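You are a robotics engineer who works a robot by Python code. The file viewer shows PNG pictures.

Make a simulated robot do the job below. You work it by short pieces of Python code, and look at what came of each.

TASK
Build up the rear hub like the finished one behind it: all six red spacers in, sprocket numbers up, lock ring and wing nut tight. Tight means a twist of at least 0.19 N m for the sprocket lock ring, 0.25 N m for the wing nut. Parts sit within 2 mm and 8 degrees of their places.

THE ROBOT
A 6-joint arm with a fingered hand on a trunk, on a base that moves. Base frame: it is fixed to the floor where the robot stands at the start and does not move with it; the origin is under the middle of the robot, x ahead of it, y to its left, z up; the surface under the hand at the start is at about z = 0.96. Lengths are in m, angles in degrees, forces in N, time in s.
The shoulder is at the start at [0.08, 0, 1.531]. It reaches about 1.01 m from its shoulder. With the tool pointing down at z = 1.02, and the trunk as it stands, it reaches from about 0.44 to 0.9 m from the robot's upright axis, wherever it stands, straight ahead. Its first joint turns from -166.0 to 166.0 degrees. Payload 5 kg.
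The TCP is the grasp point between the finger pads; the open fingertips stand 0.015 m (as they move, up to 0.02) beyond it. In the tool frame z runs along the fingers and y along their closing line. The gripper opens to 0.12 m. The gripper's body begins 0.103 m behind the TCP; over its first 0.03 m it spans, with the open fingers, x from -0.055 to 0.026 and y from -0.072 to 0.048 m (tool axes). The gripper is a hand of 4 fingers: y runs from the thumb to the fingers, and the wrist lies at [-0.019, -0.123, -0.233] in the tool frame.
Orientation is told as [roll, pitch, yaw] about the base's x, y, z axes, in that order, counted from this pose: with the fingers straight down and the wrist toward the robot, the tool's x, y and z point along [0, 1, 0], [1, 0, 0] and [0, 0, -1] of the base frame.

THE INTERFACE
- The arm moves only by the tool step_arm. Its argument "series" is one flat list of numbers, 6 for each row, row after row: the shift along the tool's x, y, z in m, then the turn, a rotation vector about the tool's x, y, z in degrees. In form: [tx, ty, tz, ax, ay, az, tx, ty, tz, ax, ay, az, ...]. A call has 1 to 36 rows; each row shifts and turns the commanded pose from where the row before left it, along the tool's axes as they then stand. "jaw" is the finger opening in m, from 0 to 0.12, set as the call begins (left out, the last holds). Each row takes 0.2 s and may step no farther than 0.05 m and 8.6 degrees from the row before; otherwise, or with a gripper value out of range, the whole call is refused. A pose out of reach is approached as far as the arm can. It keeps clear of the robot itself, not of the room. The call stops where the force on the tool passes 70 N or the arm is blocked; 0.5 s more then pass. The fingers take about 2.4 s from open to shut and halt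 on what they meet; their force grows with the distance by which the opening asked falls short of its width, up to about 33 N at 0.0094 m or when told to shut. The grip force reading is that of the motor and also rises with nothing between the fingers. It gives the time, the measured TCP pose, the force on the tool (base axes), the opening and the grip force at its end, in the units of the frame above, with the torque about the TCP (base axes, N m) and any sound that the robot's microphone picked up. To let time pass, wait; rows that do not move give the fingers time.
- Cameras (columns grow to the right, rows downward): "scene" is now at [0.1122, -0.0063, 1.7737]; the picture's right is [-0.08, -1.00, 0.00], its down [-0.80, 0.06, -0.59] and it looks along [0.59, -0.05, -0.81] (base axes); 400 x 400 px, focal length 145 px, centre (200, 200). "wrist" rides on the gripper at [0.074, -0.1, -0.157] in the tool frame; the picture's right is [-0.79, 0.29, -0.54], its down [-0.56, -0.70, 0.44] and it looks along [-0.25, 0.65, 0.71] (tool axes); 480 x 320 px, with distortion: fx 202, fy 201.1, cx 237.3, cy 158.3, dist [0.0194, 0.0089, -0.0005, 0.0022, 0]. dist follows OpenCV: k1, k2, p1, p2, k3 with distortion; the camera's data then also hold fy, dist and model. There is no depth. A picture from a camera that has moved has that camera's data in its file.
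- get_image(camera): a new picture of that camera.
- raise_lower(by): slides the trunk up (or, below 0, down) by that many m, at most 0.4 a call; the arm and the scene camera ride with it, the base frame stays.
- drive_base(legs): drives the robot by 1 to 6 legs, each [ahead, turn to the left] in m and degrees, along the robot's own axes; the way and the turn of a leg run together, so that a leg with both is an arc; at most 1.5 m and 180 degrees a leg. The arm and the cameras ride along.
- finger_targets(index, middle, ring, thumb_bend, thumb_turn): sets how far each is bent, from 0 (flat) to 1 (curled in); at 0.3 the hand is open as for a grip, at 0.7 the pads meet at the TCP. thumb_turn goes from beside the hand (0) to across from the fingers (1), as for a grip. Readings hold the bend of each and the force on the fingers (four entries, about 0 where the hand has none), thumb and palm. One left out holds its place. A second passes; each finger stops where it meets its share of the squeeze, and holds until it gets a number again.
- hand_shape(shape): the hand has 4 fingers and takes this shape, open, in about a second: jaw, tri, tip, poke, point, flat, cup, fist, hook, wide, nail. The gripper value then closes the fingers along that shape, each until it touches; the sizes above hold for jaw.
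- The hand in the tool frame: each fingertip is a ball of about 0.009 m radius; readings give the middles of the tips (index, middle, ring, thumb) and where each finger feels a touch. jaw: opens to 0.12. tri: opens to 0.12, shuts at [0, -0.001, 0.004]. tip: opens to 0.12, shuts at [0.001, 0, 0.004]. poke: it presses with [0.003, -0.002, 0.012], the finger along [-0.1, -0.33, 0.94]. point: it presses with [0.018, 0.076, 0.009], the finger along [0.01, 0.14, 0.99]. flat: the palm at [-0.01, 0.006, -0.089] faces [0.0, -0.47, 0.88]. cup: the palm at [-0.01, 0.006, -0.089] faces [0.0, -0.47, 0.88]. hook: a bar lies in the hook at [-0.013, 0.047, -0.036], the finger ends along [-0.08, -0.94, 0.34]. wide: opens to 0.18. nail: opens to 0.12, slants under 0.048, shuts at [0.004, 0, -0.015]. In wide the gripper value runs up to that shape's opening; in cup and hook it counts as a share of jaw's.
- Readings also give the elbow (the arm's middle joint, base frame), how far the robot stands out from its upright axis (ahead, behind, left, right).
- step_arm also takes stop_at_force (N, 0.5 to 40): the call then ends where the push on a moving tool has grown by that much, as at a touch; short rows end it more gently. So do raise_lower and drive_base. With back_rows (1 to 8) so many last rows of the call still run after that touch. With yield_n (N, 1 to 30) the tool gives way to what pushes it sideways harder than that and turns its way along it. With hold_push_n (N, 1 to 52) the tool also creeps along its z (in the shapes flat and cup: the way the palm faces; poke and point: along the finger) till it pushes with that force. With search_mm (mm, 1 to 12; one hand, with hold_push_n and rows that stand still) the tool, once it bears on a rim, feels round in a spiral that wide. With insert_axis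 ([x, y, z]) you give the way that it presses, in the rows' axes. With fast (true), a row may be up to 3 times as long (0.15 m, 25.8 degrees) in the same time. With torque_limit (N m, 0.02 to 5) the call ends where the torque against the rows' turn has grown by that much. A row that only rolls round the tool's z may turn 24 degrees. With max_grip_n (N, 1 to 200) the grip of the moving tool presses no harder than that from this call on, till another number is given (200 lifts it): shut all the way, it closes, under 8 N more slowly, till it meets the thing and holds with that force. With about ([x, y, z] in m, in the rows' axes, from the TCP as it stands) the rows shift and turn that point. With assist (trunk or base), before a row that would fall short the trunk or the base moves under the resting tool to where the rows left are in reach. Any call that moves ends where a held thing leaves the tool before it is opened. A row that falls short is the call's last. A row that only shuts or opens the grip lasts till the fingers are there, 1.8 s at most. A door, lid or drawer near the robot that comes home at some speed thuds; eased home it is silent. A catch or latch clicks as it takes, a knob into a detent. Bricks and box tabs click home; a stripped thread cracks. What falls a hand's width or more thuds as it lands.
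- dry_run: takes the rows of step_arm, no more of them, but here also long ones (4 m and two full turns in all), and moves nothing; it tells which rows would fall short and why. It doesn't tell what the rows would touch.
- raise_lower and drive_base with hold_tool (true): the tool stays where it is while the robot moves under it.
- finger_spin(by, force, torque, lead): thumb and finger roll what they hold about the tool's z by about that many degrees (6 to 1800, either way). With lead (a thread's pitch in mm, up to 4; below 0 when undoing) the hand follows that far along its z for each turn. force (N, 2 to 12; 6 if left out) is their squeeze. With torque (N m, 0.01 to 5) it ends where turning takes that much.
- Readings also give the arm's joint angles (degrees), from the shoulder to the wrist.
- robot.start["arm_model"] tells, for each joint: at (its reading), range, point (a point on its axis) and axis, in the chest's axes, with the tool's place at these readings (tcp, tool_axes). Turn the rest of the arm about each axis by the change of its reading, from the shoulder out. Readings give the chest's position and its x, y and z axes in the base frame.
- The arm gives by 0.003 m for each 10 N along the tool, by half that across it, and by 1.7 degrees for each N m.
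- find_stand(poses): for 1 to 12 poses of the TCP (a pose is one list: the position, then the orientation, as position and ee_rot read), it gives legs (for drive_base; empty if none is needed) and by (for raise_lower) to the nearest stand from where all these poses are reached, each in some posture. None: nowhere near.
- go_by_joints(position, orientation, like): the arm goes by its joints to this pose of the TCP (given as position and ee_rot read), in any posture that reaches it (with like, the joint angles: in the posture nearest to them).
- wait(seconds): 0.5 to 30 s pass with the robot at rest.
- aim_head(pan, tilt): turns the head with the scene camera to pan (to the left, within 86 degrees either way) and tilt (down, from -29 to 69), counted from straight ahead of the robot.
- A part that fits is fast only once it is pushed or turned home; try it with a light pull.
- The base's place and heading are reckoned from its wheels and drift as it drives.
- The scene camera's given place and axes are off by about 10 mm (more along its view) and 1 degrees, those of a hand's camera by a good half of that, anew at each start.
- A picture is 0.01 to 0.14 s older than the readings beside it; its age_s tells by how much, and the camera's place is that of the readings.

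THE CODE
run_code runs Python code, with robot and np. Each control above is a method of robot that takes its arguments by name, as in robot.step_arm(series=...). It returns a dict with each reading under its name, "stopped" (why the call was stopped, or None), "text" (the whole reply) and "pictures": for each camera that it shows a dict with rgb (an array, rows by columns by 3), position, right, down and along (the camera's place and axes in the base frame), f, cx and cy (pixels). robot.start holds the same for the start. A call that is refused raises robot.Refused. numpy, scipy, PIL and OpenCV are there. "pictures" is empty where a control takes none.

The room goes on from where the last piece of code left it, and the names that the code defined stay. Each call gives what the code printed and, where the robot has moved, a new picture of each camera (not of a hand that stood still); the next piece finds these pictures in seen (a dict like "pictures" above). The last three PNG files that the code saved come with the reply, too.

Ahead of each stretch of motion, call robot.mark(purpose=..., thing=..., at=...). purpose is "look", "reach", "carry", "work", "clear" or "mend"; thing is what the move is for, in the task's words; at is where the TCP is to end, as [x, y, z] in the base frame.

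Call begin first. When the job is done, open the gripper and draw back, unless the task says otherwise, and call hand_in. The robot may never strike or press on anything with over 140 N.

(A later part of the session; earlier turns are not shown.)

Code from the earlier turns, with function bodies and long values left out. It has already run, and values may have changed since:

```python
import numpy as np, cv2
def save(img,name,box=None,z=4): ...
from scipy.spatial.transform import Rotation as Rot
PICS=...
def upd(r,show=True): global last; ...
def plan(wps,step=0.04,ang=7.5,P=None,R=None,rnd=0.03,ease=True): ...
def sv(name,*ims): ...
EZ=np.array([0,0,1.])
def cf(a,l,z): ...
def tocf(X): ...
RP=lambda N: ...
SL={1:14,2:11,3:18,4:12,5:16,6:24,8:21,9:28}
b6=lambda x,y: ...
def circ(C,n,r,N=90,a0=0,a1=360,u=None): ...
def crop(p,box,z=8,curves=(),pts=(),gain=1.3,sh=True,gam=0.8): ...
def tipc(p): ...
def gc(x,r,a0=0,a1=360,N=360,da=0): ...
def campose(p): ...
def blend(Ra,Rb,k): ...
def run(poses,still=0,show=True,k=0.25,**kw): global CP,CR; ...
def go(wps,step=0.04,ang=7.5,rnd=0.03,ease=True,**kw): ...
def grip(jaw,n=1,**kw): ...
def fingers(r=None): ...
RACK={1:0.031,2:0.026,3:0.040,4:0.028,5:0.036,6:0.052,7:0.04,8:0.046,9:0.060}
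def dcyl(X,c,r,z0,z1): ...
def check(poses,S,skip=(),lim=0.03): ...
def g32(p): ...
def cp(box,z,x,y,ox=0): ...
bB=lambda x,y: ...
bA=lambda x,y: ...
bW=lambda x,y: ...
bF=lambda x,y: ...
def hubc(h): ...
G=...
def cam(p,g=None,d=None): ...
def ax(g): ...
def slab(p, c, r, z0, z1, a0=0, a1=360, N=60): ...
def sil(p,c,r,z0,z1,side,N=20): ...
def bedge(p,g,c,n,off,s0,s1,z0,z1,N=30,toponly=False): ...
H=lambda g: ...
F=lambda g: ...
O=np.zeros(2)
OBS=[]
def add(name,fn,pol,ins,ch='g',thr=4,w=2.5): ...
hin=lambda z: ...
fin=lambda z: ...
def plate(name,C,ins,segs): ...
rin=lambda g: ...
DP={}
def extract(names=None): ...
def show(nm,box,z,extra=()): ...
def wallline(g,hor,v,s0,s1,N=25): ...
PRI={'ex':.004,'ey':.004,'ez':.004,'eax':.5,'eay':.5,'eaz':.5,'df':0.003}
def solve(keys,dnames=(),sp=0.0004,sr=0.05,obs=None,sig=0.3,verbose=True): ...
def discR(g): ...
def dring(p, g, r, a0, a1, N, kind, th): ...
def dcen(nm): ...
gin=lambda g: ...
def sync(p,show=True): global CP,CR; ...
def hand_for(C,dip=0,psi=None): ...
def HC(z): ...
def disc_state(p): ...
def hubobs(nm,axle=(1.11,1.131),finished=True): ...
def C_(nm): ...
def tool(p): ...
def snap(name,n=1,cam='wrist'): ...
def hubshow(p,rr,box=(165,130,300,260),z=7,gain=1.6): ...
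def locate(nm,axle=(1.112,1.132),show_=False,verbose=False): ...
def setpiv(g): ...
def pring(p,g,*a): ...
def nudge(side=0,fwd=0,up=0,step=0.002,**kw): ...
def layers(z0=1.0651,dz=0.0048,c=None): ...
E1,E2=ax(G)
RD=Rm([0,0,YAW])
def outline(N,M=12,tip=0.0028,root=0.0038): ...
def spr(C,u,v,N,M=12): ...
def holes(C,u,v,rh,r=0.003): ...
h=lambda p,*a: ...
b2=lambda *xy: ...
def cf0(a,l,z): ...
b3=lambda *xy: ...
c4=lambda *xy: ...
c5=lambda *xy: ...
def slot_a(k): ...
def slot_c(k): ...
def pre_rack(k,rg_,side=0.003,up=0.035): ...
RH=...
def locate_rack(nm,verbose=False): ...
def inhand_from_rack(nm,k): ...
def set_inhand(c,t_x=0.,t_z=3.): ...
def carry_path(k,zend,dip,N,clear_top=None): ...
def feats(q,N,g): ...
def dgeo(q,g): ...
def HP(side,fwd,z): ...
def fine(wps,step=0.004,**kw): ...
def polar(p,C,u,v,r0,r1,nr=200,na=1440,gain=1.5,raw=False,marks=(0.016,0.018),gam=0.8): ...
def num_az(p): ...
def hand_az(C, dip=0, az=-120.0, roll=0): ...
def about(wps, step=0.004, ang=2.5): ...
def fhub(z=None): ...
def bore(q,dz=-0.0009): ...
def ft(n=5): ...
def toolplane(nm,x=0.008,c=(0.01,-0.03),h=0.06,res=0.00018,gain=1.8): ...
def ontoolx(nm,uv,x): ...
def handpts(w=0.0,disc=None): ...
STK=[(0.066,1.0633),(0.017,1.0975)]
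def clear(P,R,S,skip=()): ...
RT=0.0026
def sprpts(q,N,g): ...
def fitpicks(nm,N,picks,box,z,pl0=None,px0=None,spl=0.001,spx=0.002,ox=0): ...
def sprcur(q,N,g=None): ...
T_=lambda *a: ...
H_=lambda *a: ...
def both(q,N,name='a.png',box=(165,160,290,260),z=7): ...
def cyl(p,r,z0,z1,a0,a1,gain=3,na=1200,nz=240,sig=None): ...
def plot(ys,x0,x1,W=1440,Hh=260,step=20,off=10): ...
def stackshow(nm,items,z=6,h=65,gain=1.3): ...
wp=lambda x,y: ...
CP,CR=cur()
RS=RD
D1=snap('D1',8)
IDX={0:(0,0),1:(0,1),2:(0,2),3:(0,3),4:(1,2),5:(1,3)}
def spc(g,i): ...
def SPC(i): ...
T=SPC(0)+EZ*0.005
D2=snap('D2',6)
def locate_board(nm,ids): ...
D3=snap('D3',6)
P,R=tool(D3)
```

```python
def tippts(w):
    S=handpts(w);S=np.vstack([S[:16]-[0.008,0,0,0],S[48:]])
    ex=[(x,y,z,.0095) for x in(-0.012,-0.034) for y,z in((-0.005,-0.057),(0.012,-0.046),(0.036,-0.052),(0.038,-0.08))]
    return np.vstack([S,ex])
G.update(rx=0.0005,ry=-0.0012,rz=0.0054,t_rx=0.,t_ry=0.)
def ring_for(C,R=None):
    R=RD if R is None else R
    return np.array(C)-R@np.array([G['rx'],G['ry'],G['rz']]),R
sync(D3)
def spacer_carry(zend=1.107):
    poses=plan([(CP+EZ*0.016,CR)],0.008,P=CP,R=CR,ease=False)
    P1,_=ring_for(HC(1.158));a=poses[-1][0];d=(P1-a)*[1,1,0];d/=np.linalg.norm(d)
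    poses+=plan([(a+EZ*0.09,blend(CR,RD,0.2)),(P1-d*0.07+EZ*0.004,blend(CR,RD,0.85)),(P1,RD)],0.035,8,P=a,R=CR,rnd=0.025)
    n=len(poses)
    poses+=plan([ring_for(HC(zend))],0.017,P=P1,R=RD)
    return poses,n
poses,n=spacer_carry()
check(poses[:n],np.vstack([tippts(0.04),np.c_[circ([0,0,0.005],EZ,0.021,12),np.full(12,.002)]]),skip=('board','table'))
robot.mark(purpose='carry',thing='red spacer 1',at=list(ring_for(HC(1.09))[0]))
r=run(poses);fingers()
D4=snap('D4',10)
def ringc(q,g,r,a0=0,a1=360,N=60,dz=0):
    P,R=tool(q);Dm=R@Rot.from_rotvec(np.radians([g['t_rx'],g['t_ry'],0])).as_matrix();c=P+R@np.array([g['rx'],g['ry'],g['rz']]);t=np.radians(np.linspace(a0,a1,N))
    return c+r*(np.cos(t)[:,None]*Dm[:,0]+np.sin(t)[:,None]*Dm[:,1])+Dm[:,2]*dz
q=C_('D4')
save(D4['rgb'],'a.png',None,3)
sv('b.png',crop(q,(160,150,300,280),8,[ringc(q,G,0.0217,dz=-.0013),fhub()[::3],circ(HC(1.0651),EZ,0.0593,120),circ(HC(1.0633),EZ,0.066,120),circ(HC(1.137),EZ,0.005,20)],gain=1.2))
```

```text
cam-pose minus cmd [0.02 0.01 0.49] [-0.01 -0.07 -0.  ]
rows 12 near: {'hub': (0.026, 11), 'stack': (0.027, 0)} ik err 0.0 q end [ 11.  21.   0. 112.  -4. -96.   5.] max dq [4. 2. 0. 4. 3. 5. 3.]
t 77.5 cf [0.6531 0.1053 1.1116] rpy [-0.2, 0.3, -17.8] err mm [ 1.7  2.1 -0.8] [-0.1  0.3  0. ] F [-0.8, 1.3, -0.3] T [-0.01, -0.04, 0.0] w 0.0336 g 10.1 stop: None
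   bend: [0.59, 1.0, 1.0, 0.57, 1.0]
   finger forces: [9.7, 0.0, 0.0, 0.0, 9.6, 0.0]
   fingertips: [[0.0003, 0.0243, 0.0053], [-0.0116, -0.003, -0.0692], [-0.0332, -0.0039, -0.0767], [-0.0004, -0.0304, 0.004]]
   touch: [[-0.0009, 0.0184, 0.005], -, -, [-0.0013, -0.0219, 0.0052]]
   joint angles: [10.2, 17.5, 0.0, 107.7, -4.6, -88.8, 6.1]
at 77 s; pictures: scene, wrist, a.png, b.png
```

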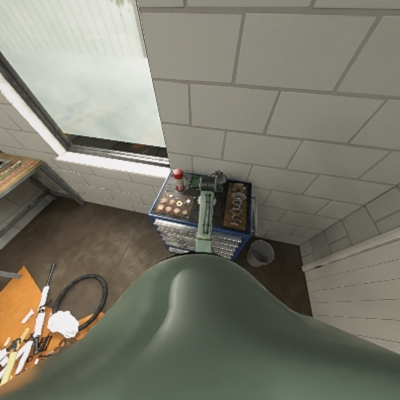

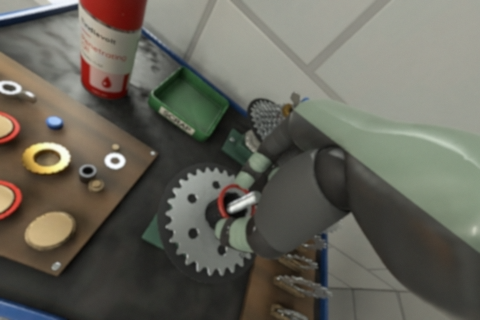

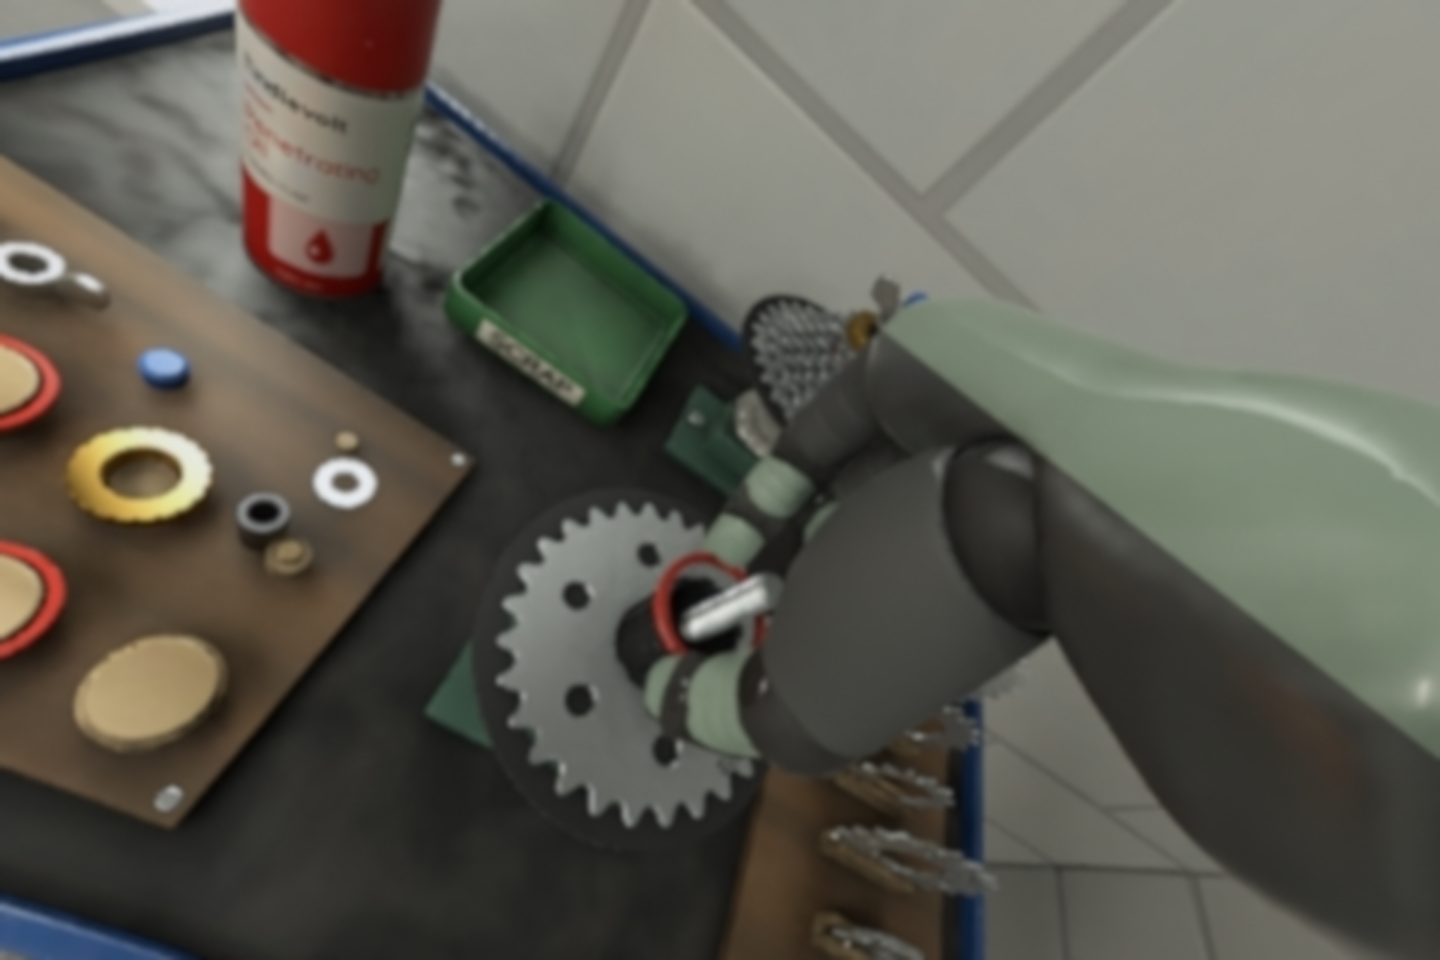

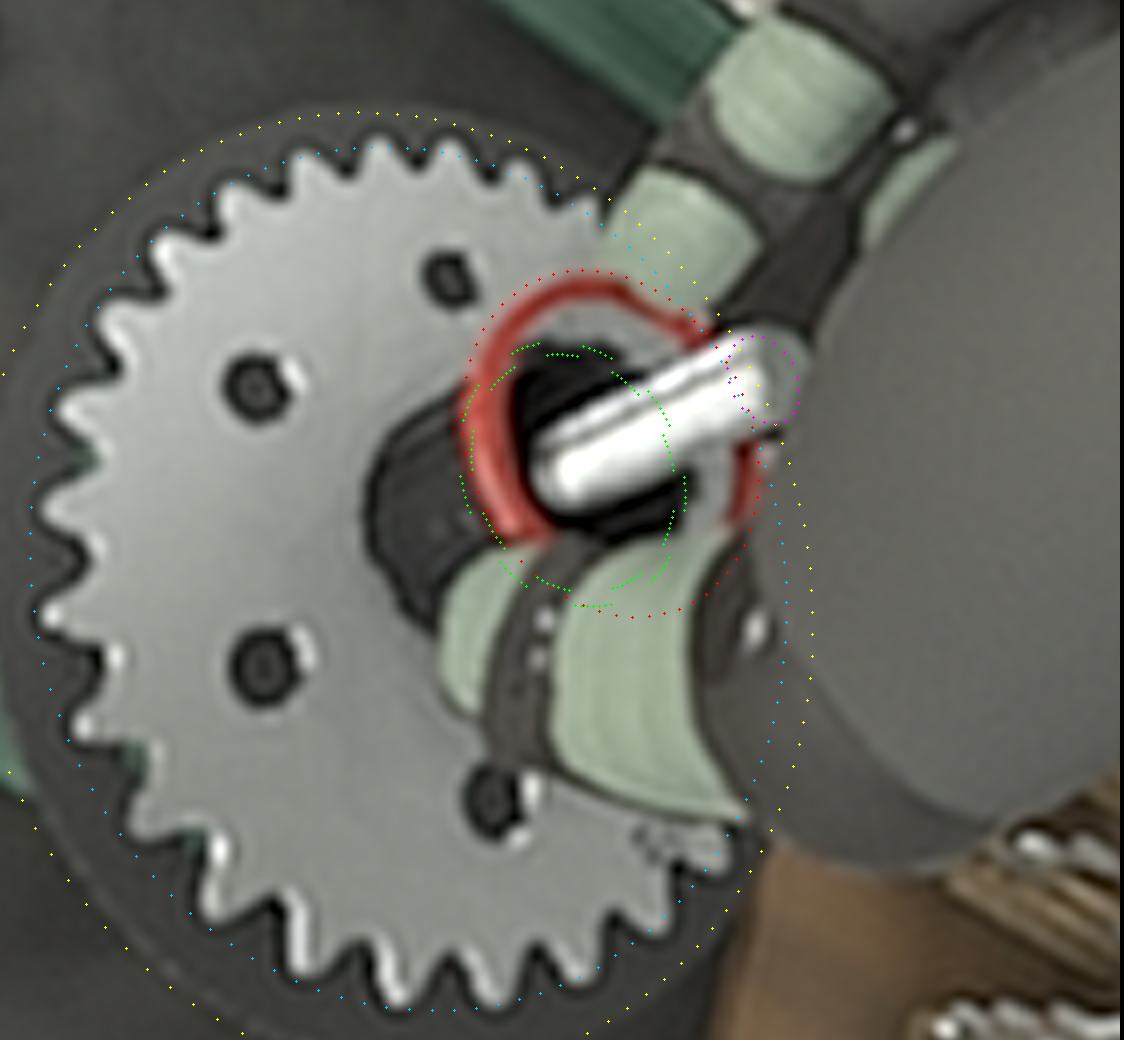

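```python
G.update(sbr=0.2065,sbn=0.5465,sbf=0.7245)
sbin=lambda g:cf(0.64,0.3,0.96)
def boardobs(nm,segs='rnf'):
    if 'r' in segs: add(nm,lambda p,g:bedge(p,g,O,'r',-g['sbr'],.555,.715,g['zb']-.005,g['zb'],40,True),-1,sbin,'g',2)
    if 'n' in segs: add(nm,lambda p,g:bedge(p,g,O,'n',-g['sbn'],.215,.43,g['zb']-.005,g['zb'],40,True),-1,sbin,'g',2)
    if 'f' in segs: add(nm,lambda p,g:bedge(p,g,O,'f',g['sbf'],.215,.33,g['zb']-.005,g['zb'],30,True),-1,sbin,'g',2)
def topobs(nm,axle=(1.108,1.133)):
    for sd in(1,-1): add(nm,lambda p,g,sd=sd:sil(p,H(g),g['r4'],axle[0],axle[1],sd),-1,lambda g:np.r_[H(g),1.12],w=2)
    add(nm,lambda p,g:slab(p,H(g),g['r4'],g['z4']-.001,g['z4'],95,265,16),0,hin('z4'),thr=3,w=2)
    boardobs(nm)
    add(nm,lambda p,g:circ(np.r_[spc(g,1),g['spz']],EZ,g['spr'],40),-1,lambda g:np.r_[spc(g,1),0.981],lambda im:im[...,1],4,2)
    plate(nm,H,hin('zp'),[('l',-.033,-.01),('n',.03,.047)])
    plate(nm,F,fin('zp'),[('l',-.033,.03),('n',.0,.047)])
    add(nm,lambda p,g:slab(p,F(g),g['rg'],g['zg']-.002,g['zg'],-170,-60,30),0,fin('zg'),thr=4,w=1.5)
OBS.clear();boardobs('W0');boardobs('A1','rf');topobs('D4')
for it in range(2):
    extract();solve(['sbr','sbn','sbf'],['D4'],sp=0.0007,sr=0.08,verbose=it==1)
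sv('a.png',show('D4',(0,80,300,320),4.5))
def ringfit(nm,verbose=True,rz0=None):
    OBS.clear();PRI['drz']=0.0007;G['drz']=0.;z0=G['rz'] if rz0 is None else rz0
    def gg(g): g=dict(g);g['rz']=z0+g['drz'];return g
    cen=lambda g:ringc(C_(nm),gg(g),0.0,N=1)[0]
    def rr(p,g,r,a0,a1,kind):
        g=gg(g);T=ringc(p,g,r,a0,a1,24,-0.0014);B=ringc(p,g,r,a0,a1,24,0.0014);c=ringc(p,g,0,N=1,dz=-.0014)[0]
        f=((p['position']-T)*(T-c)).sum(1)>0
        return np.where((f==(kind=='out'))[:,None],B,T)
    for a0,a1 in((-35,15),(15,65),(150,185)):
        add(nm,lambda p,g,a0=a0,a1=a1:rr(p,g,0.0217,a0,a1,'out'),-1,cen,'red',3,2.5)
        add(nm,lambda p,g,a0=a0,a1=a1:rr(p,g,0.0178,a0,a1,'in'),1,cen,'red',3,2.5)
    PRI['t_rx']=2.;PRI['t_ry']=8.
    for it in range(3):
        extract();solve(['rx','ry','drz','t_rx','t_ry'],verbose=verbose and it==2)
        for o in OBS:o['w']=1.8
    im=show(nm,(205,170,270,230),11);G['rz']=z0+G['drz'];return im
def ring_state(nm):
    q=C_(nm);c=ringc(q,G,0,N=1)[0];e=tocf(c-HC(0));print('ring off axis (along,lateral) mm',(e[:2]*1000).round(2),'z',e[2].round(4));return e
sv('b.png',ringfit('D4'));ring_state('D4')
```

```text
cost 46.3 sbr=0.2034(0.0002) sbn=0.5463(0.0002) sbf=0.7274(0.0004)
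D4 [-1.02  0.28 -0.23] [ 0.077 -0.029  0.029]
[('W0', -0.47, 0.08), ('W0', 0.0, 0.05), ('W0', -0.68, 1.33), ('A1', 0.4, 0.07), ('A1', 0.6, 1.14), ('D4', 0.24, 0.76), ('D4', -0.0, 0.18), ('D4', 0.28, 0.82), ('D4', -0.1, 0.11), ('D4', 0.3, 1.22), ('D4', 0.1, 0.09), ('D4', -0.09, 0.11), ('D4', 0.02, 0.15), ('D4', -0.17, 0.13), ('D4', 0.21, 0.16), ('D4', 0.09, 0.71)]
cost 17.3 rx=-0.0008(0.0003) ry=-0.0001(0.0006) drz=0.0003(0.0007) t_rx=-0.2089(1.5284) t_ry=0.6664(0.9640)
[('D4', -0.05, 0.32), ('D4', 0.1, 0.26), ('D4', -0.5, 0.17), ('D4', 0.4, 0.22), ('D4', -0.57, 0.34), ('D4', 0.77, 0.26)]
ring off axis (along,lateral) mm [1.15 0.15] z 1.1064
at 77 s; pictures: a.png, b.png
```

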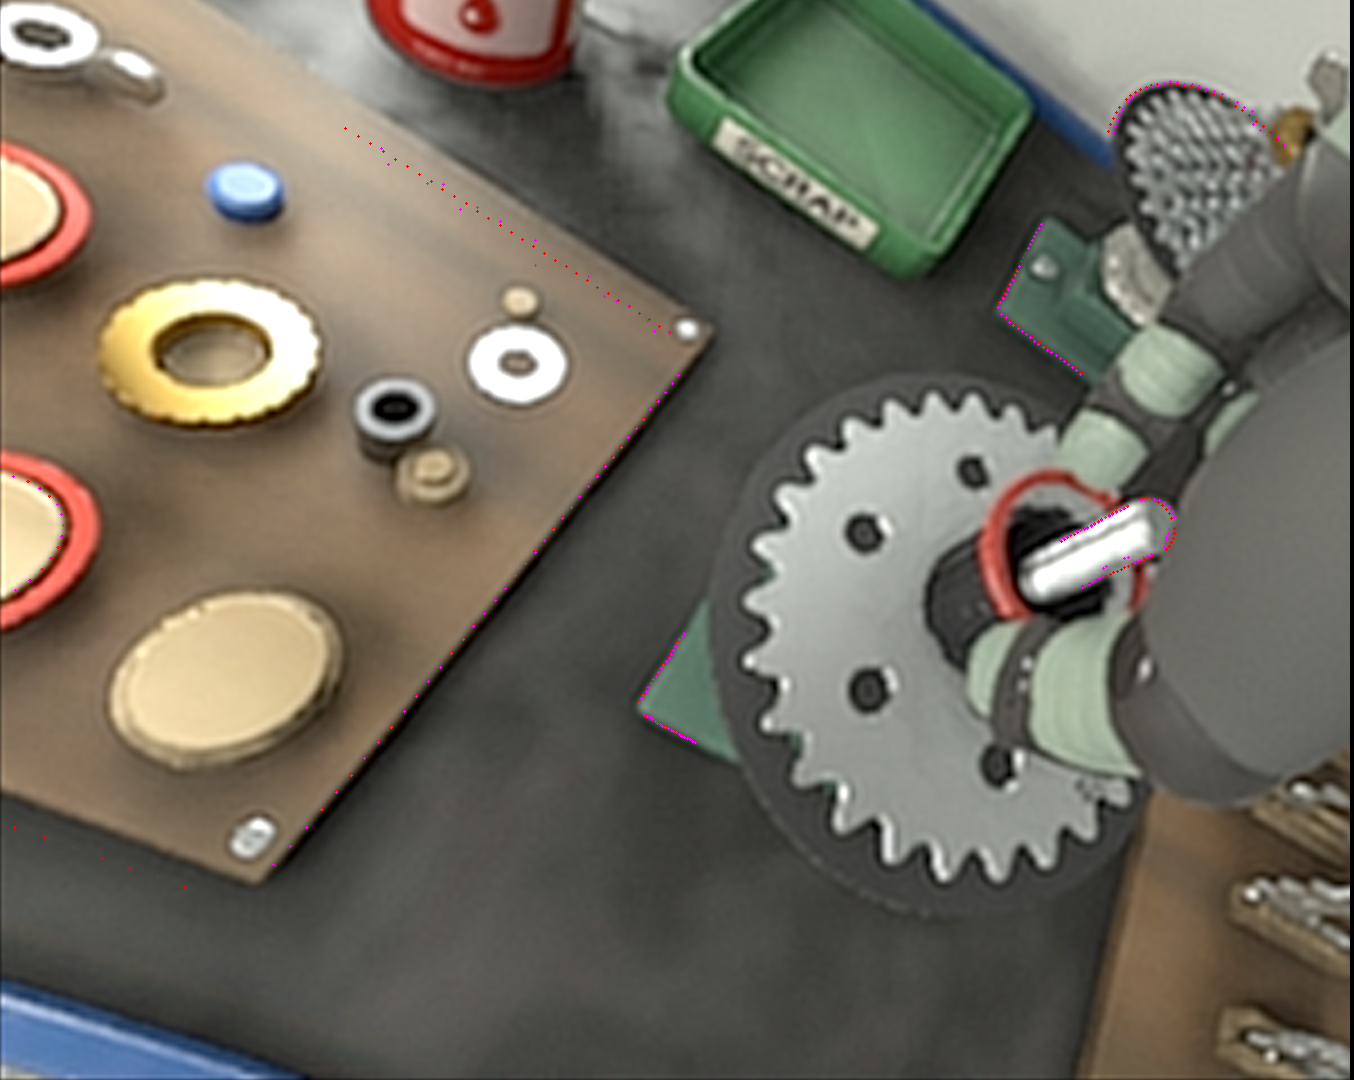

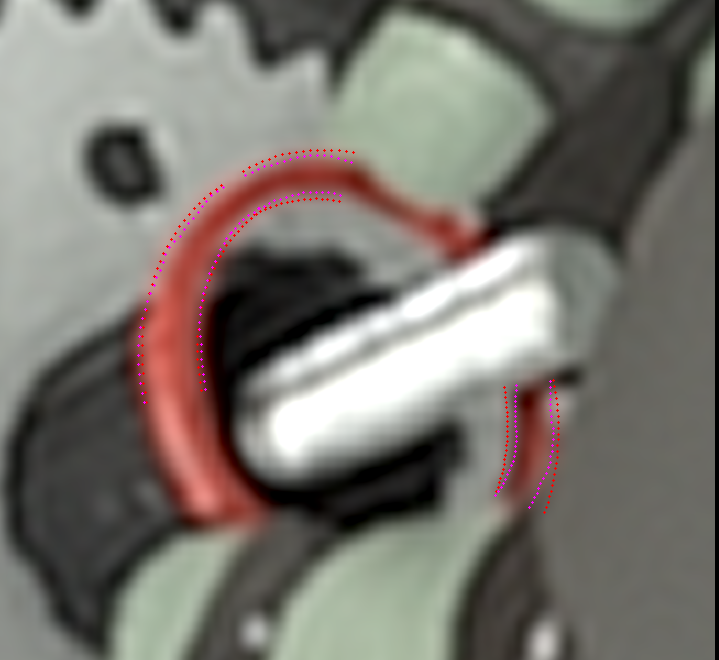

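```python
G.update(sbn=0.5507,sbf=0.7385)
OBS.clear();boardobs('W0');boardobs('A1','rf');topobs('D4')
for it in range(2):
    extract();solve(['sbr','sbn','sbf'],['D4'],sp=0.0007,sr=0.08,verbose=it==1)
ring_state('D4');sync(D4)
def HQ(a,l,z): return HC(z)+E1*a/1000+E2*l/1000
r=go([ring_for(HQ(-0.4,0.3,1.102)),ring_for(HQ(-0.4,0.3,1.090))],step=0.004,rnd=0.001,stop_at_force=2.5,still=2);print(r.get('mean force'));fingers()
D5=snap('D5',8)
def locate_top(nm,axle=(1.108,1.133)):
    OBS.clear();topobs(nm,axle)
    for o in OBS[:3]:o['wt']=1.5
    for it in range(2):
        extract();solve([],[nm],sp=0.0007,sr=0.08,verbose=False)
    print(nm,'pose corr',(DP[nm][:3]*1000).round(2),DP[nm][3:].round(2))
locate_top('D5');ring_state('D5');q=C_('D5')
sv('a.png',crop(q,(195,160,295,250),9,[ringc(q,G,0.0215,dz=-.0013),fhub()[::3]],gain=1.4))
```

```text
cost 29.2 sbr=0.2034(0.0002) sbn=0.5511(0.0002) sbf=0.7379(0.0002)
D4 [-0.96  0.28 -0.53] [ 0.074 -0.023  0.037]
[('W0', -0.51, 0.09), ('W0', -0.46, 0.32), ('W0', 0.11, 0.19), ('A1', 0.39, 0.06), ('A1', 0.11, 0.11), ('D4', 0.3, 0.67), ('D4', 0.0, 0.17), ('D4', 0.3, 0.82), ('D4', -0.11, 0.09), ('D4', 0.09, 0.12), ('D4', -0.38, 0.42), ('D4', 0.0, 0.1), ('D4', -0.1, 0.11), ('D4', 0.0, 0.15), ('D4', -0.09, 0.54), ('D4', 0.3, 0.16), ('D4', 0.1, 0.67)]
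ring off axis (along,lateral) mm [1.2  0.16] z 1.1061
cam-pose minus cmd [ 0.16  0.8  -0.4 ] [0.02 0.3  0.15]
t 79.2 cf [0.6516 0.1035 1.1021] rpy [0.1, -0.2, -17.7] err mm [ 0.6 -1.1  6.4] [ 0.  -0.2  0.1] F [0.3, -1.7, 0.7] T [0.03, 0.03, 0.01] w 0.0335 g 10.4 stop: stopped in row 6: the force on the tool changed by as much as was asked; the commanded pose now lies on the row's line, as far along as the tool got
None
   bend: [0.59, 1.0, 1.0, 0.57, 1.0]
   finger forces: [9.8, 1.1, 0.0, 0.1, 9.1, 0.0]
   fingertips: [[0.0003, 0.0243, 0.0053], [-0.0116, -0.003, -0.0692], [-0.0332, -0.0039, -0.0767], [0.001, -0.03, 0.0042]]
   touch: [[-0.0015, 0.0189, 0.0055], [-0.0065, 0.0003, -0.0387], -, [-0.0013, -0.0235, 0.0038]]
   joint angles: [10.2, 16.3, 0.0, 107.3, -4.5, -86.6, 6.3]
D5 pose corr [ 0.05 -0.59  1.08] [-0.05 -0.01  0.08]
ring off axis (along,lateral) mm [0.03 0.28] z 1.0951
at 79 s; pictures: scene, wrist, a.png
```

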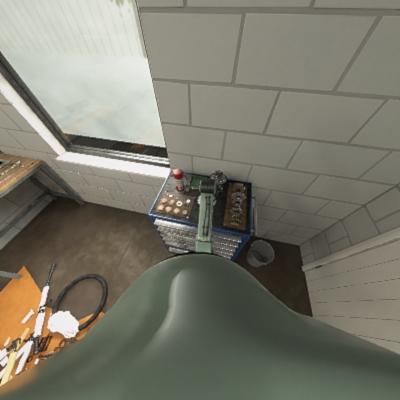

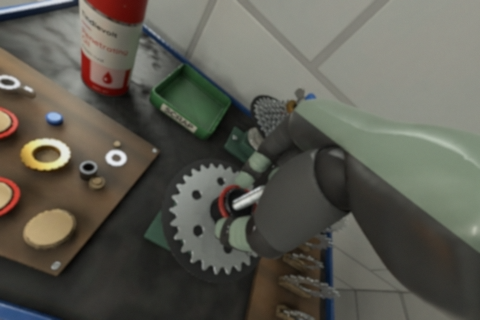

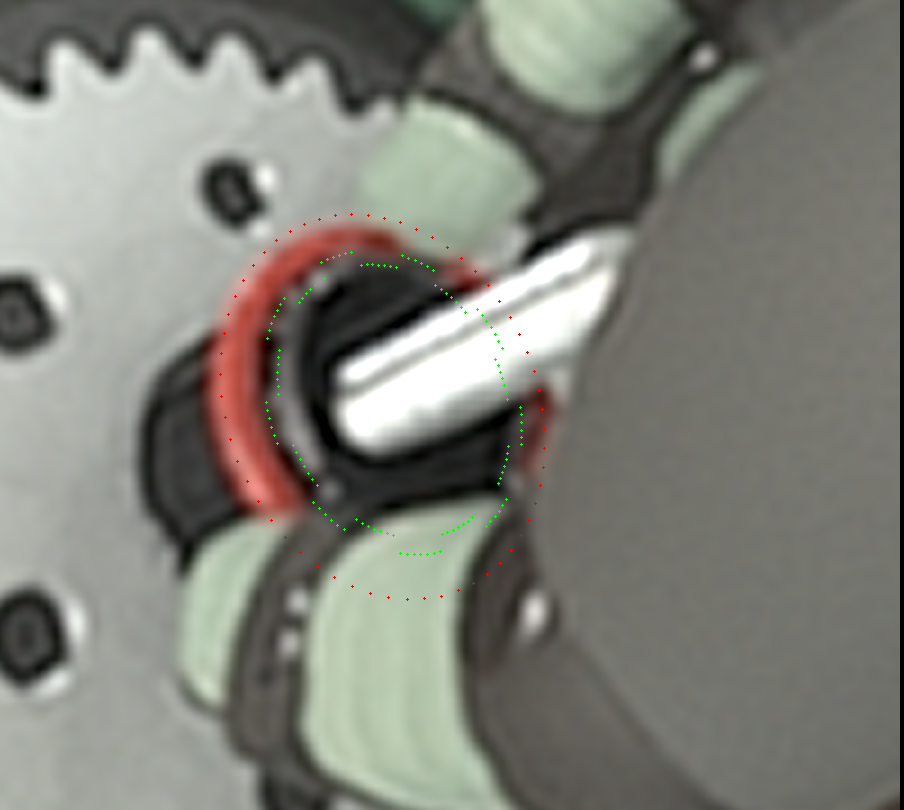

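```python
sync(D5)
robot.mark(purpose='clear',thing='red spacer 1',at=list(CP+EZ*0.06))
r=upd(robot.finger_targets(index=0.52,thumb_bend=0.51));fingers()
D6=snap('D6',6);locate_top('D6');q=C_('D6')
sv('a.png',crop(q,(175,160,295,260),7,[circ(HC(1.068),EZ,0.0215,50)],gain=1.4))
```

```text
cam-pose minus cmd [-0.25  0.98 -1.29] [-0.02  0.09  0.03]
t 80.1 P [0.6516, -0.0999, 1.1002] rpy [0.0, -0.2, -17.7] F [-0.1, -2.2, 1.5] T [-0.02, 0.02, -0.02] w 0.0565 g 0.1 stop: None
   shape: fingers
   bend: [0.53, 1.0, 1.0, 0.52, 1.0]
   finger forces: [0.1, 0.7, 0.1, 0.1, 0.0, 0.0]
   fingertips: [[-0.0009, 0.0326, 0.0051], [-0.0116, -0.003, -0.0692], [-0.0332, -0.0039, -0.0767], [0.0001, -0.0381, 0.0037]]
   touch: [-, [-0.0062, -0.0002, -0.0384], -, -]
   joint angles: [10.2, 16.1, 0.0, 107.5, -4.5, -86.6, 6.2]
D6 pose corr [-0.36  0.65  0.2 ] [0.04 0.   0.11]
at 80 s; pictures: scene, wrist, a.png
```

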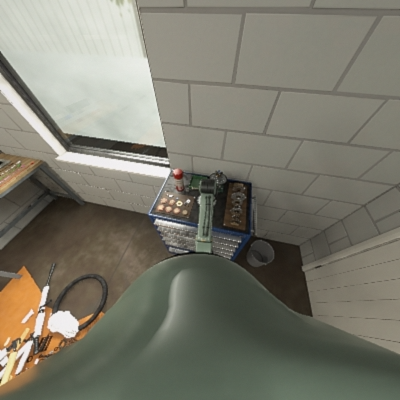

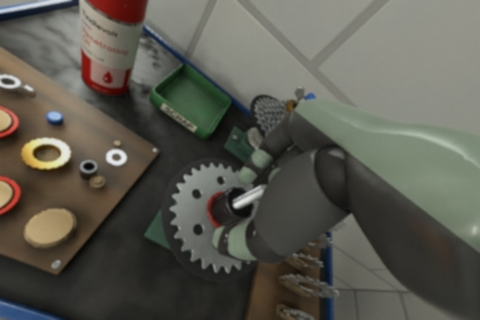

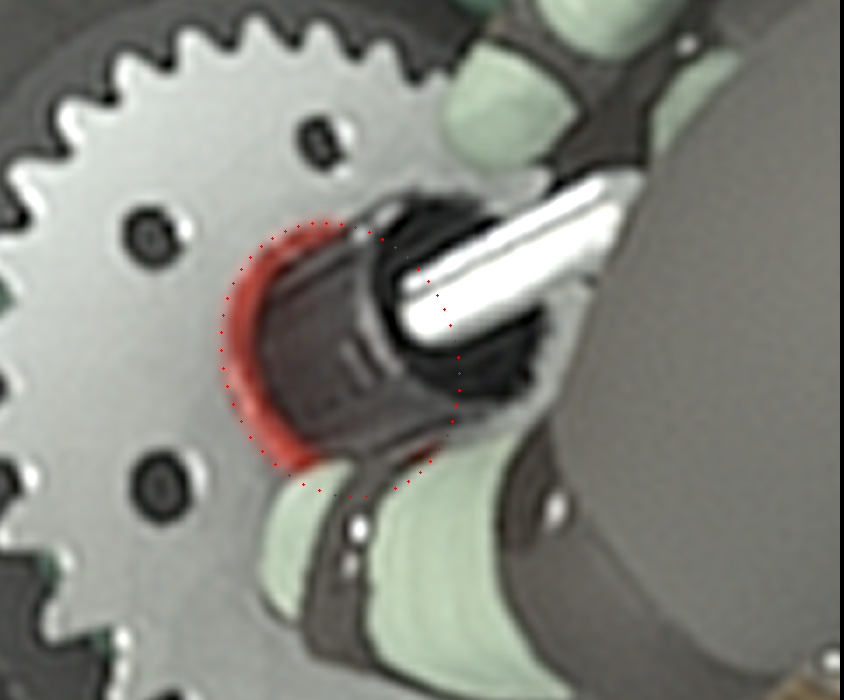

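```python
def hub_to_rack(k,rg_,what,jaw=0.018,up=0.03):
    T,Tpre=pre_rack(k,rg_,side=0.0,up=up)
    a=CP.copy();top_=np.r_[a[:2],1.158]
    r=run(plan([(top_,CR)],0.03,P=CP,R=CR))
    robot.mark(purpose='reach',thing=what,at=list(T))
    poses=plan([(np.r_[(Tpre*.75+a*.25)[:2],1.158],RD),(Tpre+EZ*0.02,RD),(Tpre,RD)],0.04,8,P=CP,R=CR,rnd=0.025)
    check(poses,tippts(jaw))
    r=run(poses,jaw=jaw);fingers()
    return T
STK[:]=[(0.066,1.0633),(0.0595,1.0651),(0.0215,1.068),(0.017,1.0975)]
sync(D6)
T=hub_to_rack(6,0.040,'24 tooth sprocket')
E1_=snap('E1',8);locate_rack('E1')
def rackshow(nm,k,box=(130,170,290,320),z=6):
    q=C_(nm);c=slot_c(k)-E1*0.0009;N=SL[k];a=np.arange(0,360,360/N/8);ph=((a+90)*N/360)%1
    r=RP(N)-0.0035+(RT+0.0035)*(1-abs(ph-.5)*2)**1.3
    cur_=[c+r[:,None]*(np.cos(np.radians(a))[:,None]*EZ+np.sin(np.radians(a))[:,None]*E2),circ(c,E1,0.0175,30)]
    if N>=18: cur_.append(holes(c,EZ,E2,RH[N],0.0035))
    return crop(q,box,z,cur_,gain=1.4)
sv('a.png',rackshow('E1',6))
```

```text
cam-pose minus cmd [-1.16 -0.05  0.1 ] [-0.03 -0.02 -0.01]
t 81.2 cf [0.6514 0.1055 1.1589] rpy [0.0, -0.3, -17.7] err mm [1.9 1.1 0.9] [-0.1 -0.1 -0. ] F [-0.4, -0.5, -0.8] T [0.0, 0.02, 0.0] w 0.0596 g 0.0 stop: None
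rows 8 near: {'hub': (0.017, 0), 's6': (0.013, 7)} ik err 0.0 q end [ 32.  33.   0.  79.   9. -76. -14.] max dq [4. 3. 0. 6. 2. 5. 3.]
t 83.4 cf [ 0.7636 -0.0968  1.0913] rpy [0.0, 0.1, -18.0] err mm [-0.7  0.4 -0.2] [ 0.   0.1 -0.2] F [0.2, -0.2, -0.8] T [0.04, -0.01, 0.02] w 0.0165 g 0.1 stop: None
   bend: [0.63, 0.93, 0.95, 0.65, 1.0]
   finger forces: [0.0, 0.0, 0.1, 0.0, 0.0, 0.0]
   fingertips: [[0.0019, 0.0183, 0.0055], [-0.012, -0.0038, -0.055], [-0.0324, -0.0083, -0.0656], [0.0002, -0.0185, 0.0043]]
   joint angles: [31.9, 32.6, 0.0, 78.8, 8.6, -75.5, -13.3]
E1 pose corr [ 0.34 -0.41 -0.54] [-0.02 -0.01 -0.03]
at 83 s; pictures: scene, wrist, a.png
```

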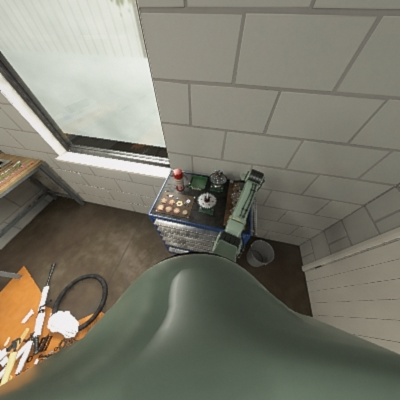

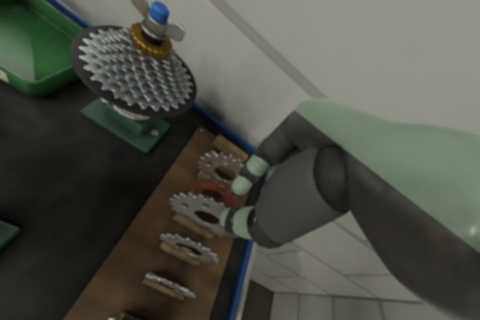

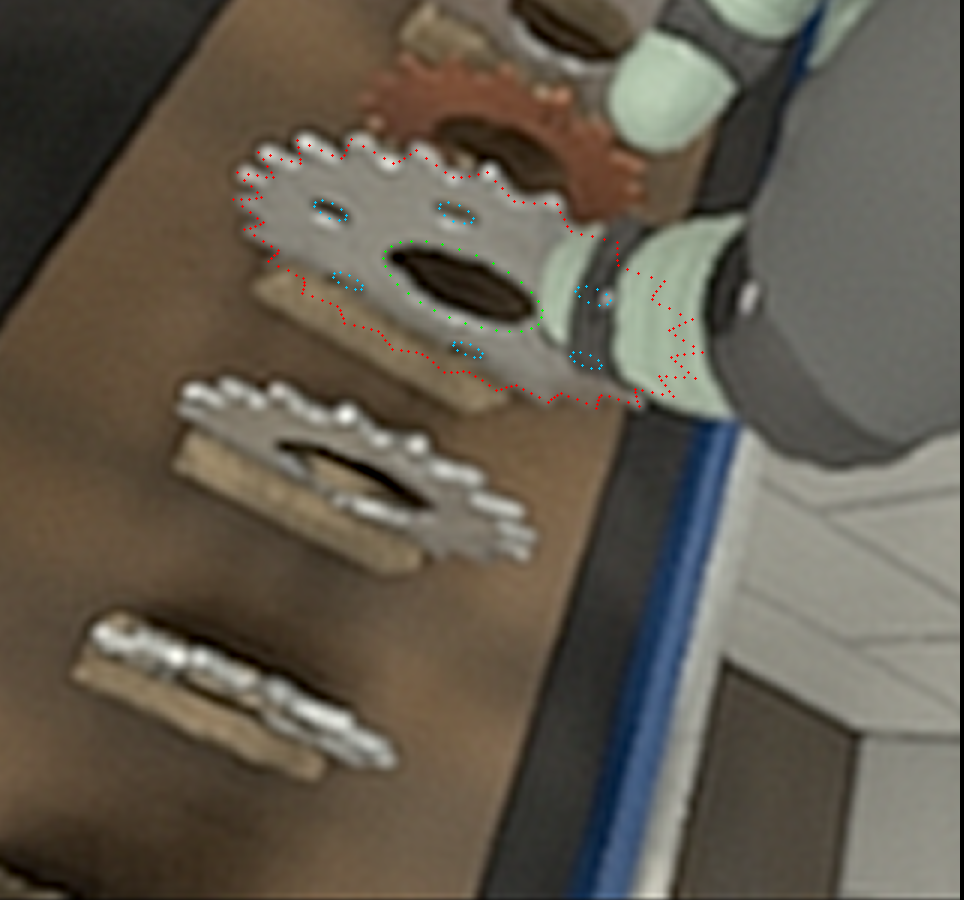

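```python
def carry_path(k,zend,dip,N,fwd=0.5):
    rr=RP(N)+0.003
    tops=[0.9689+2*v-0.003 for kk,v in RACK.items() if kk!=k]
    zc=max(max(tops+[1.0])+0.02+rr+G['dz'],CP[2]+0.06)
    a,l,_=tocf(CP)
    poses=plan([(CP+EZ*0.026,RD)],0.013,P=CP,R=CR,ease=False)
    zt=1.137+0.018+rr*np.sin(np.radians(dip+4))
    P1,R1=hand_az(HP(0,fwd,zt),dip)
    mid=(cf(a,l,0)+P1*[1,1,0])/2+EZ*max(zc+0.01,P1[2]+0.012)
    poses+=plan([(cf(a,l,zc),blend(RD,R1,0.04)),(mid,blend(RD,R1,0.55)),(P1,R1)],0.04,8.0,P=poses[-1][0],R=RD,rnd=0.025)
    n=len(poses)
    poses+=plan([hand_az(HP(0,fwd,zend),dip)],0.02,8.0,P=P1,R=R1)
    return poses,n
def pick_sprocket(k,T,nm,force=25):
    r=go([(T,RD)],step=0.02,stop_at_force=4)
    if r['stopped']: return None
    r=grip(0.0,max_grip_n=force);fingers()
    snap(nm,8);locate_rack(nm);return inhand_from_rack(nm,k)
def bring(k,c,nm,dip,zend,t_x=-1.,t_z=0.):
    N=SL[k];set_inhand(c,t_x,t_z);G['t_y']=0.;RACK.pop(k,None)
    poses,n=carry_path(k,zend,dip,N)
    S=np.vstack([tippts(0),np.c_[circ([G['dx'],G['dy'],G['dz']],discR(G)[:,1],RP(N)+.003,24),np.full(24,.002)]])
    check(poses[2:n],S,lim=0.03);check(poses[n:],tippts(0),lim=0.01)
    robot.mark(purpose='carry',thing='%d tooth sprocket'%N,at=list(hand_az(HP(0,0,1.094),9)[0]))
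    r=run(poses);fingers()
    snap(nm,12);locate(nm,axle=(zend+0.006,1.133));disc_state(PICS[nm]);print('number at',num_az(PICS[nm]))
    q=C_(nm);sv('a.png',crop(q,(170,160,280,255),10,sprcur(q,N),gain=1.2))
sync(PICS['E1'])
c=pick_sprocket(6,T,'E2')
if c is not None:
    sv('b.png',rackshow('E2',6));sync(PICS['E2']);bring(6,c,'E3',13,1.111)
```

```text
cam-pose minus cmd [-1.67 -0.88 -1.05] [ 0.1   0.17 -0.23]
t 84.9 cf [ 0.7657 -0.0956  1.06  ] rpy [0.1, 0.2, -18.1] err mm [ 1.7  0.9 -1.5] [ 0.2  0.2 -0.3] F [0.5, -0.4, -0.5] T [0.01, 0.0, 0.0] w 0.0165 g 0.0 stop: None
t 86.8 cf [ 0.7658 -0.0947  1.0595] rpy [0.1, 0.3, -18.2] err mm [ 1.7  1.5 -1.7] [ 0.1  0.2 -0.3] F [-2.6, -0.6, -1.6] T [0.0, 0.03, -0.03] w 0.0 g 24.7 stop: None
   bend: [0.7, 0.99, 1.0, 0.7, 1.0]
   finger forces: [21.9, 0.0, 0.1, 0.1, 23.5, 0.1]
   fingertips: [[0.0044, 0.0061, 0.0049], [-0.012, -0.004, -0.0666], [-0.033, -0.007, -0.0752], [-0.0009, -0.0072, 0.0025]]
   touch: [[0.0041, 0.0022, 0.0041], -, -, [-0.0004, 0.0004, 0.0033]]
   joint angles: [31.5, 31.7, 0.0, 75.3, 8.4, -71.1, -13.4]
E2 pose corr [-0.99 -0.47 -0.38] [-0.02  0.04 -0.01]
disc centre in tool mm [-1.75 -0.09 42.07]  by reading [-2.37 -1.3  41.95]
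cam-pose minus cmd [ 0.35  1.29 -1.54] [ 0.1   0.16 -0.38]
rows 21 near: {'table': (0.025, 0), 'hub': (0.007, 15)} ik err 0.0 q end [  33.   17.    0.  109.   42. -108.  124.] max dq [0. 3. 0. 3. 3. 6. 8.]
rows 4 near: {} ik err 0.0 q end [  33.   14.    0.  103.   40. -101.  118.] max dq [0. 1. 0. 2. 1. 2. 2.]
t 93.1 cf [0.6325 0.0676 1.1224] rpy [1.6, 78.0, -135.8] err mm [0.3 0.1 1.2] [-0.2 -0.2  0.4] F [-0.3, 1.0, -0.5] T [-0.01, 0.02, -0.01] w 0.0 g 25.0 stop: None
   bend: [0.7, 1.0, 1.0, 0.7, 1.0]
   finger forces: [25.8, 0.0, 0.1, 0.0, 25.0, 0.0]
   fingertips: [[0.0029, 0.0072, 0.0043], [-0.0123, -0.0027, -0.07], [-0.0328, -0.0053, -0.0783], [-0.0001, -0.0061, 0.0029]]
   touch: [[0.0013, 0.0018, 0.0047], -, -, [0.0009, -0.0001, 0.0032]]
   joint angles: [33.5, 13.9, 0.0, 103.2, 40.5, -101.5, 117.7]
E3 pose corr [-0.45 -0.82 -0.35] [-0.08 -0.06  0.08]
disc centre off axis (side,fwd) mm [-1.2   0.77] z 1.113 normal [  0.4 -12.7]
number at -119.61680097035848
at 93 s; pictures: scene, wrist, b.png, a.png
```

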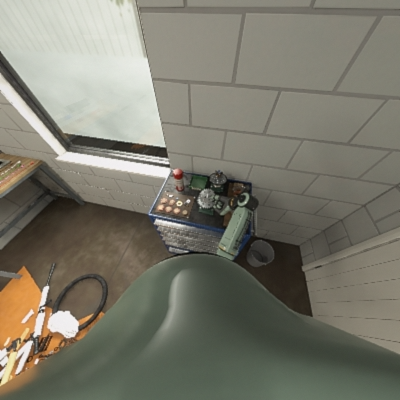

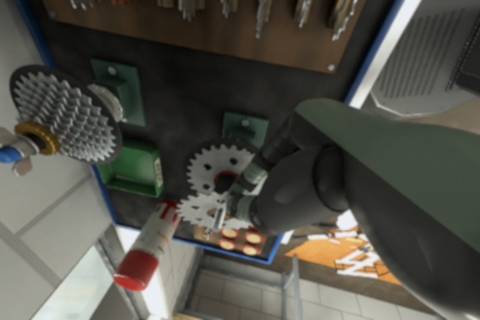

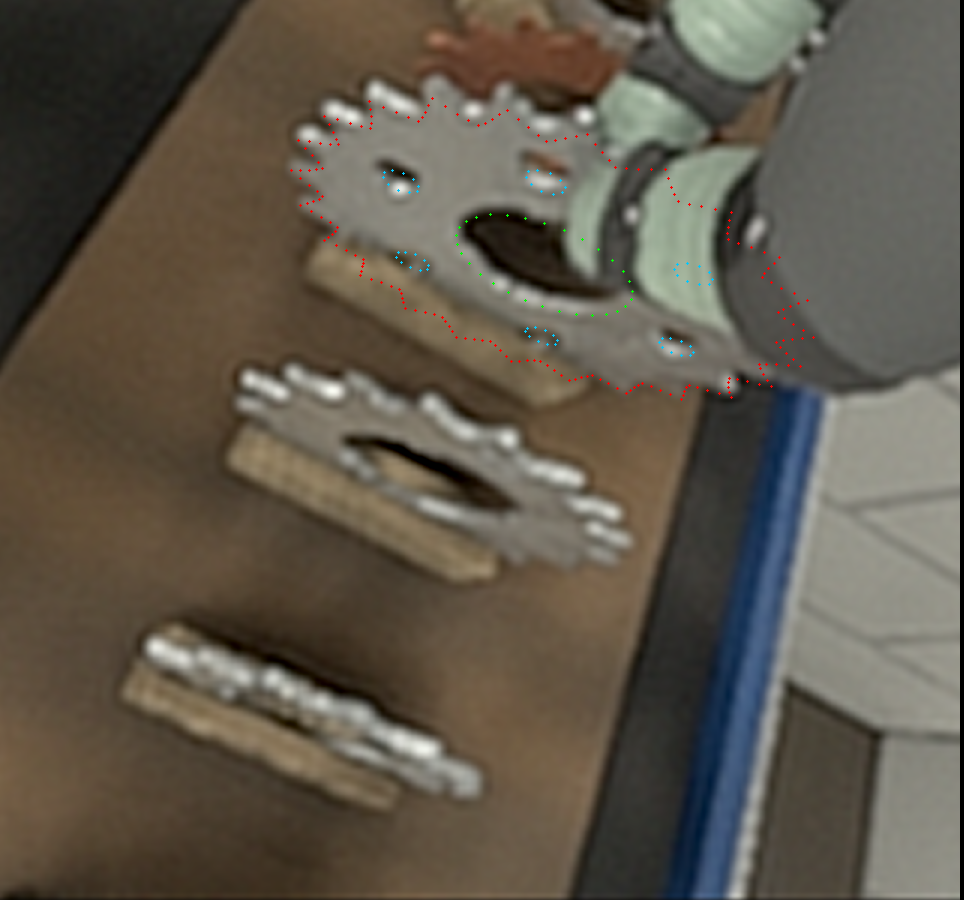

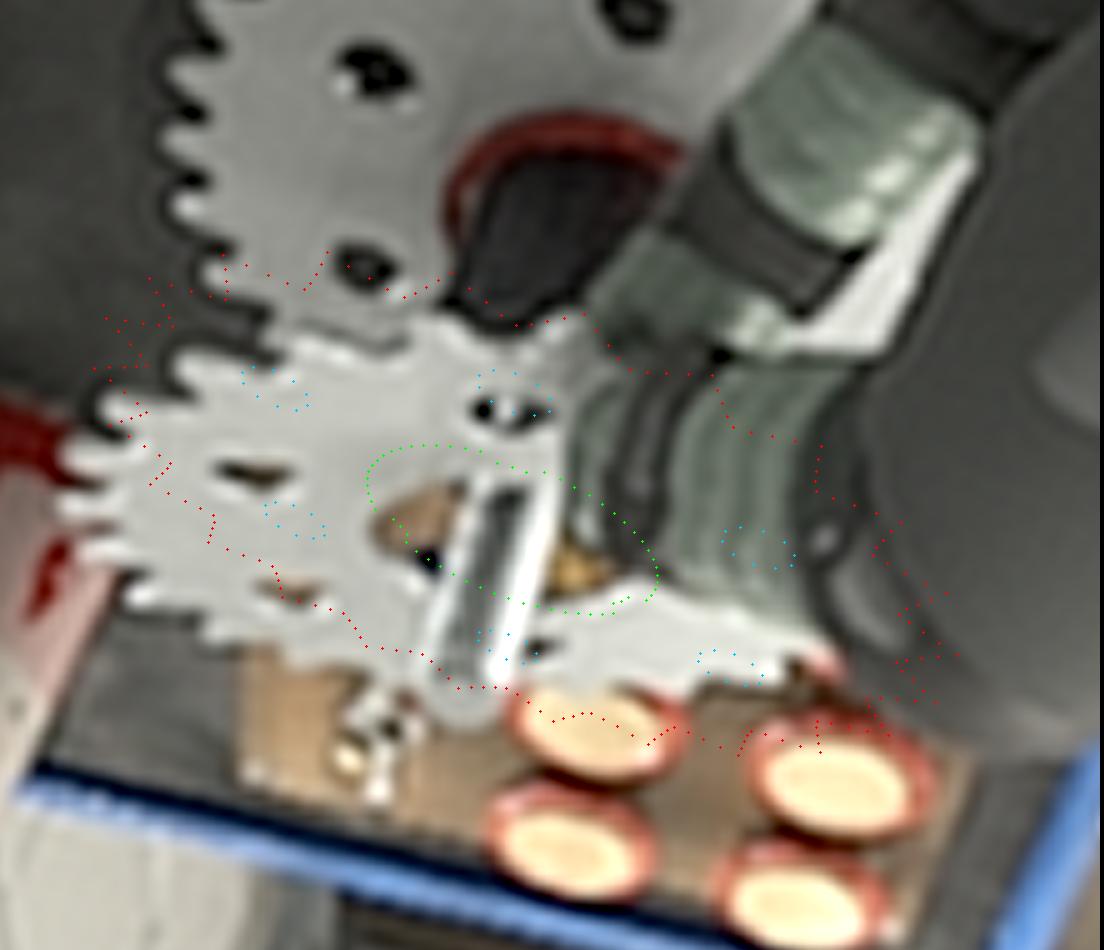

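```python
G.update(t_z=-14.,t_x=2.)
fitpicks('E3',24,H_(255,476,512,414,290,594)+T_(180,358,103,402,58,455,56,508,72,549,125,602,205,638,290,670,435,316,690,696,780,680),(170,160),10,spl=0.0012)
disc_state(PICS['E3']);print(num_az(PICS['E3']))
q=C_('E3');sv('a.png',crop(q,(170,160,280,255),10,sprcur(q,24),gain=1.0))
```

```text
{'px': -0.0017, 'pl': 0.0355, 'py': 0.0017, 't_x': 5.6367, 't_z': -15.566, 't_y': 2.6203} cost 6.1 res [-0.2  0.8 -0.   0.6  0.4  0.9  0.4  0.1 -0.1 -0.1  0.3 -0.5 -0.5 -0.6  1.   0.9  0.8 -0.5 -0.6 -0.2 -0.4 -0.5 -0.5 -0.6 -0.5 -0.1 -0.1 -0.1 -3.   0.   1.1
  0.4]
disc centre off axis (side,fwd) mm [-1.56 -2.32] z 1.1165 normal [15.7 -5.7]
-116.27374995341819
at 93 s; pictures: a.png
```

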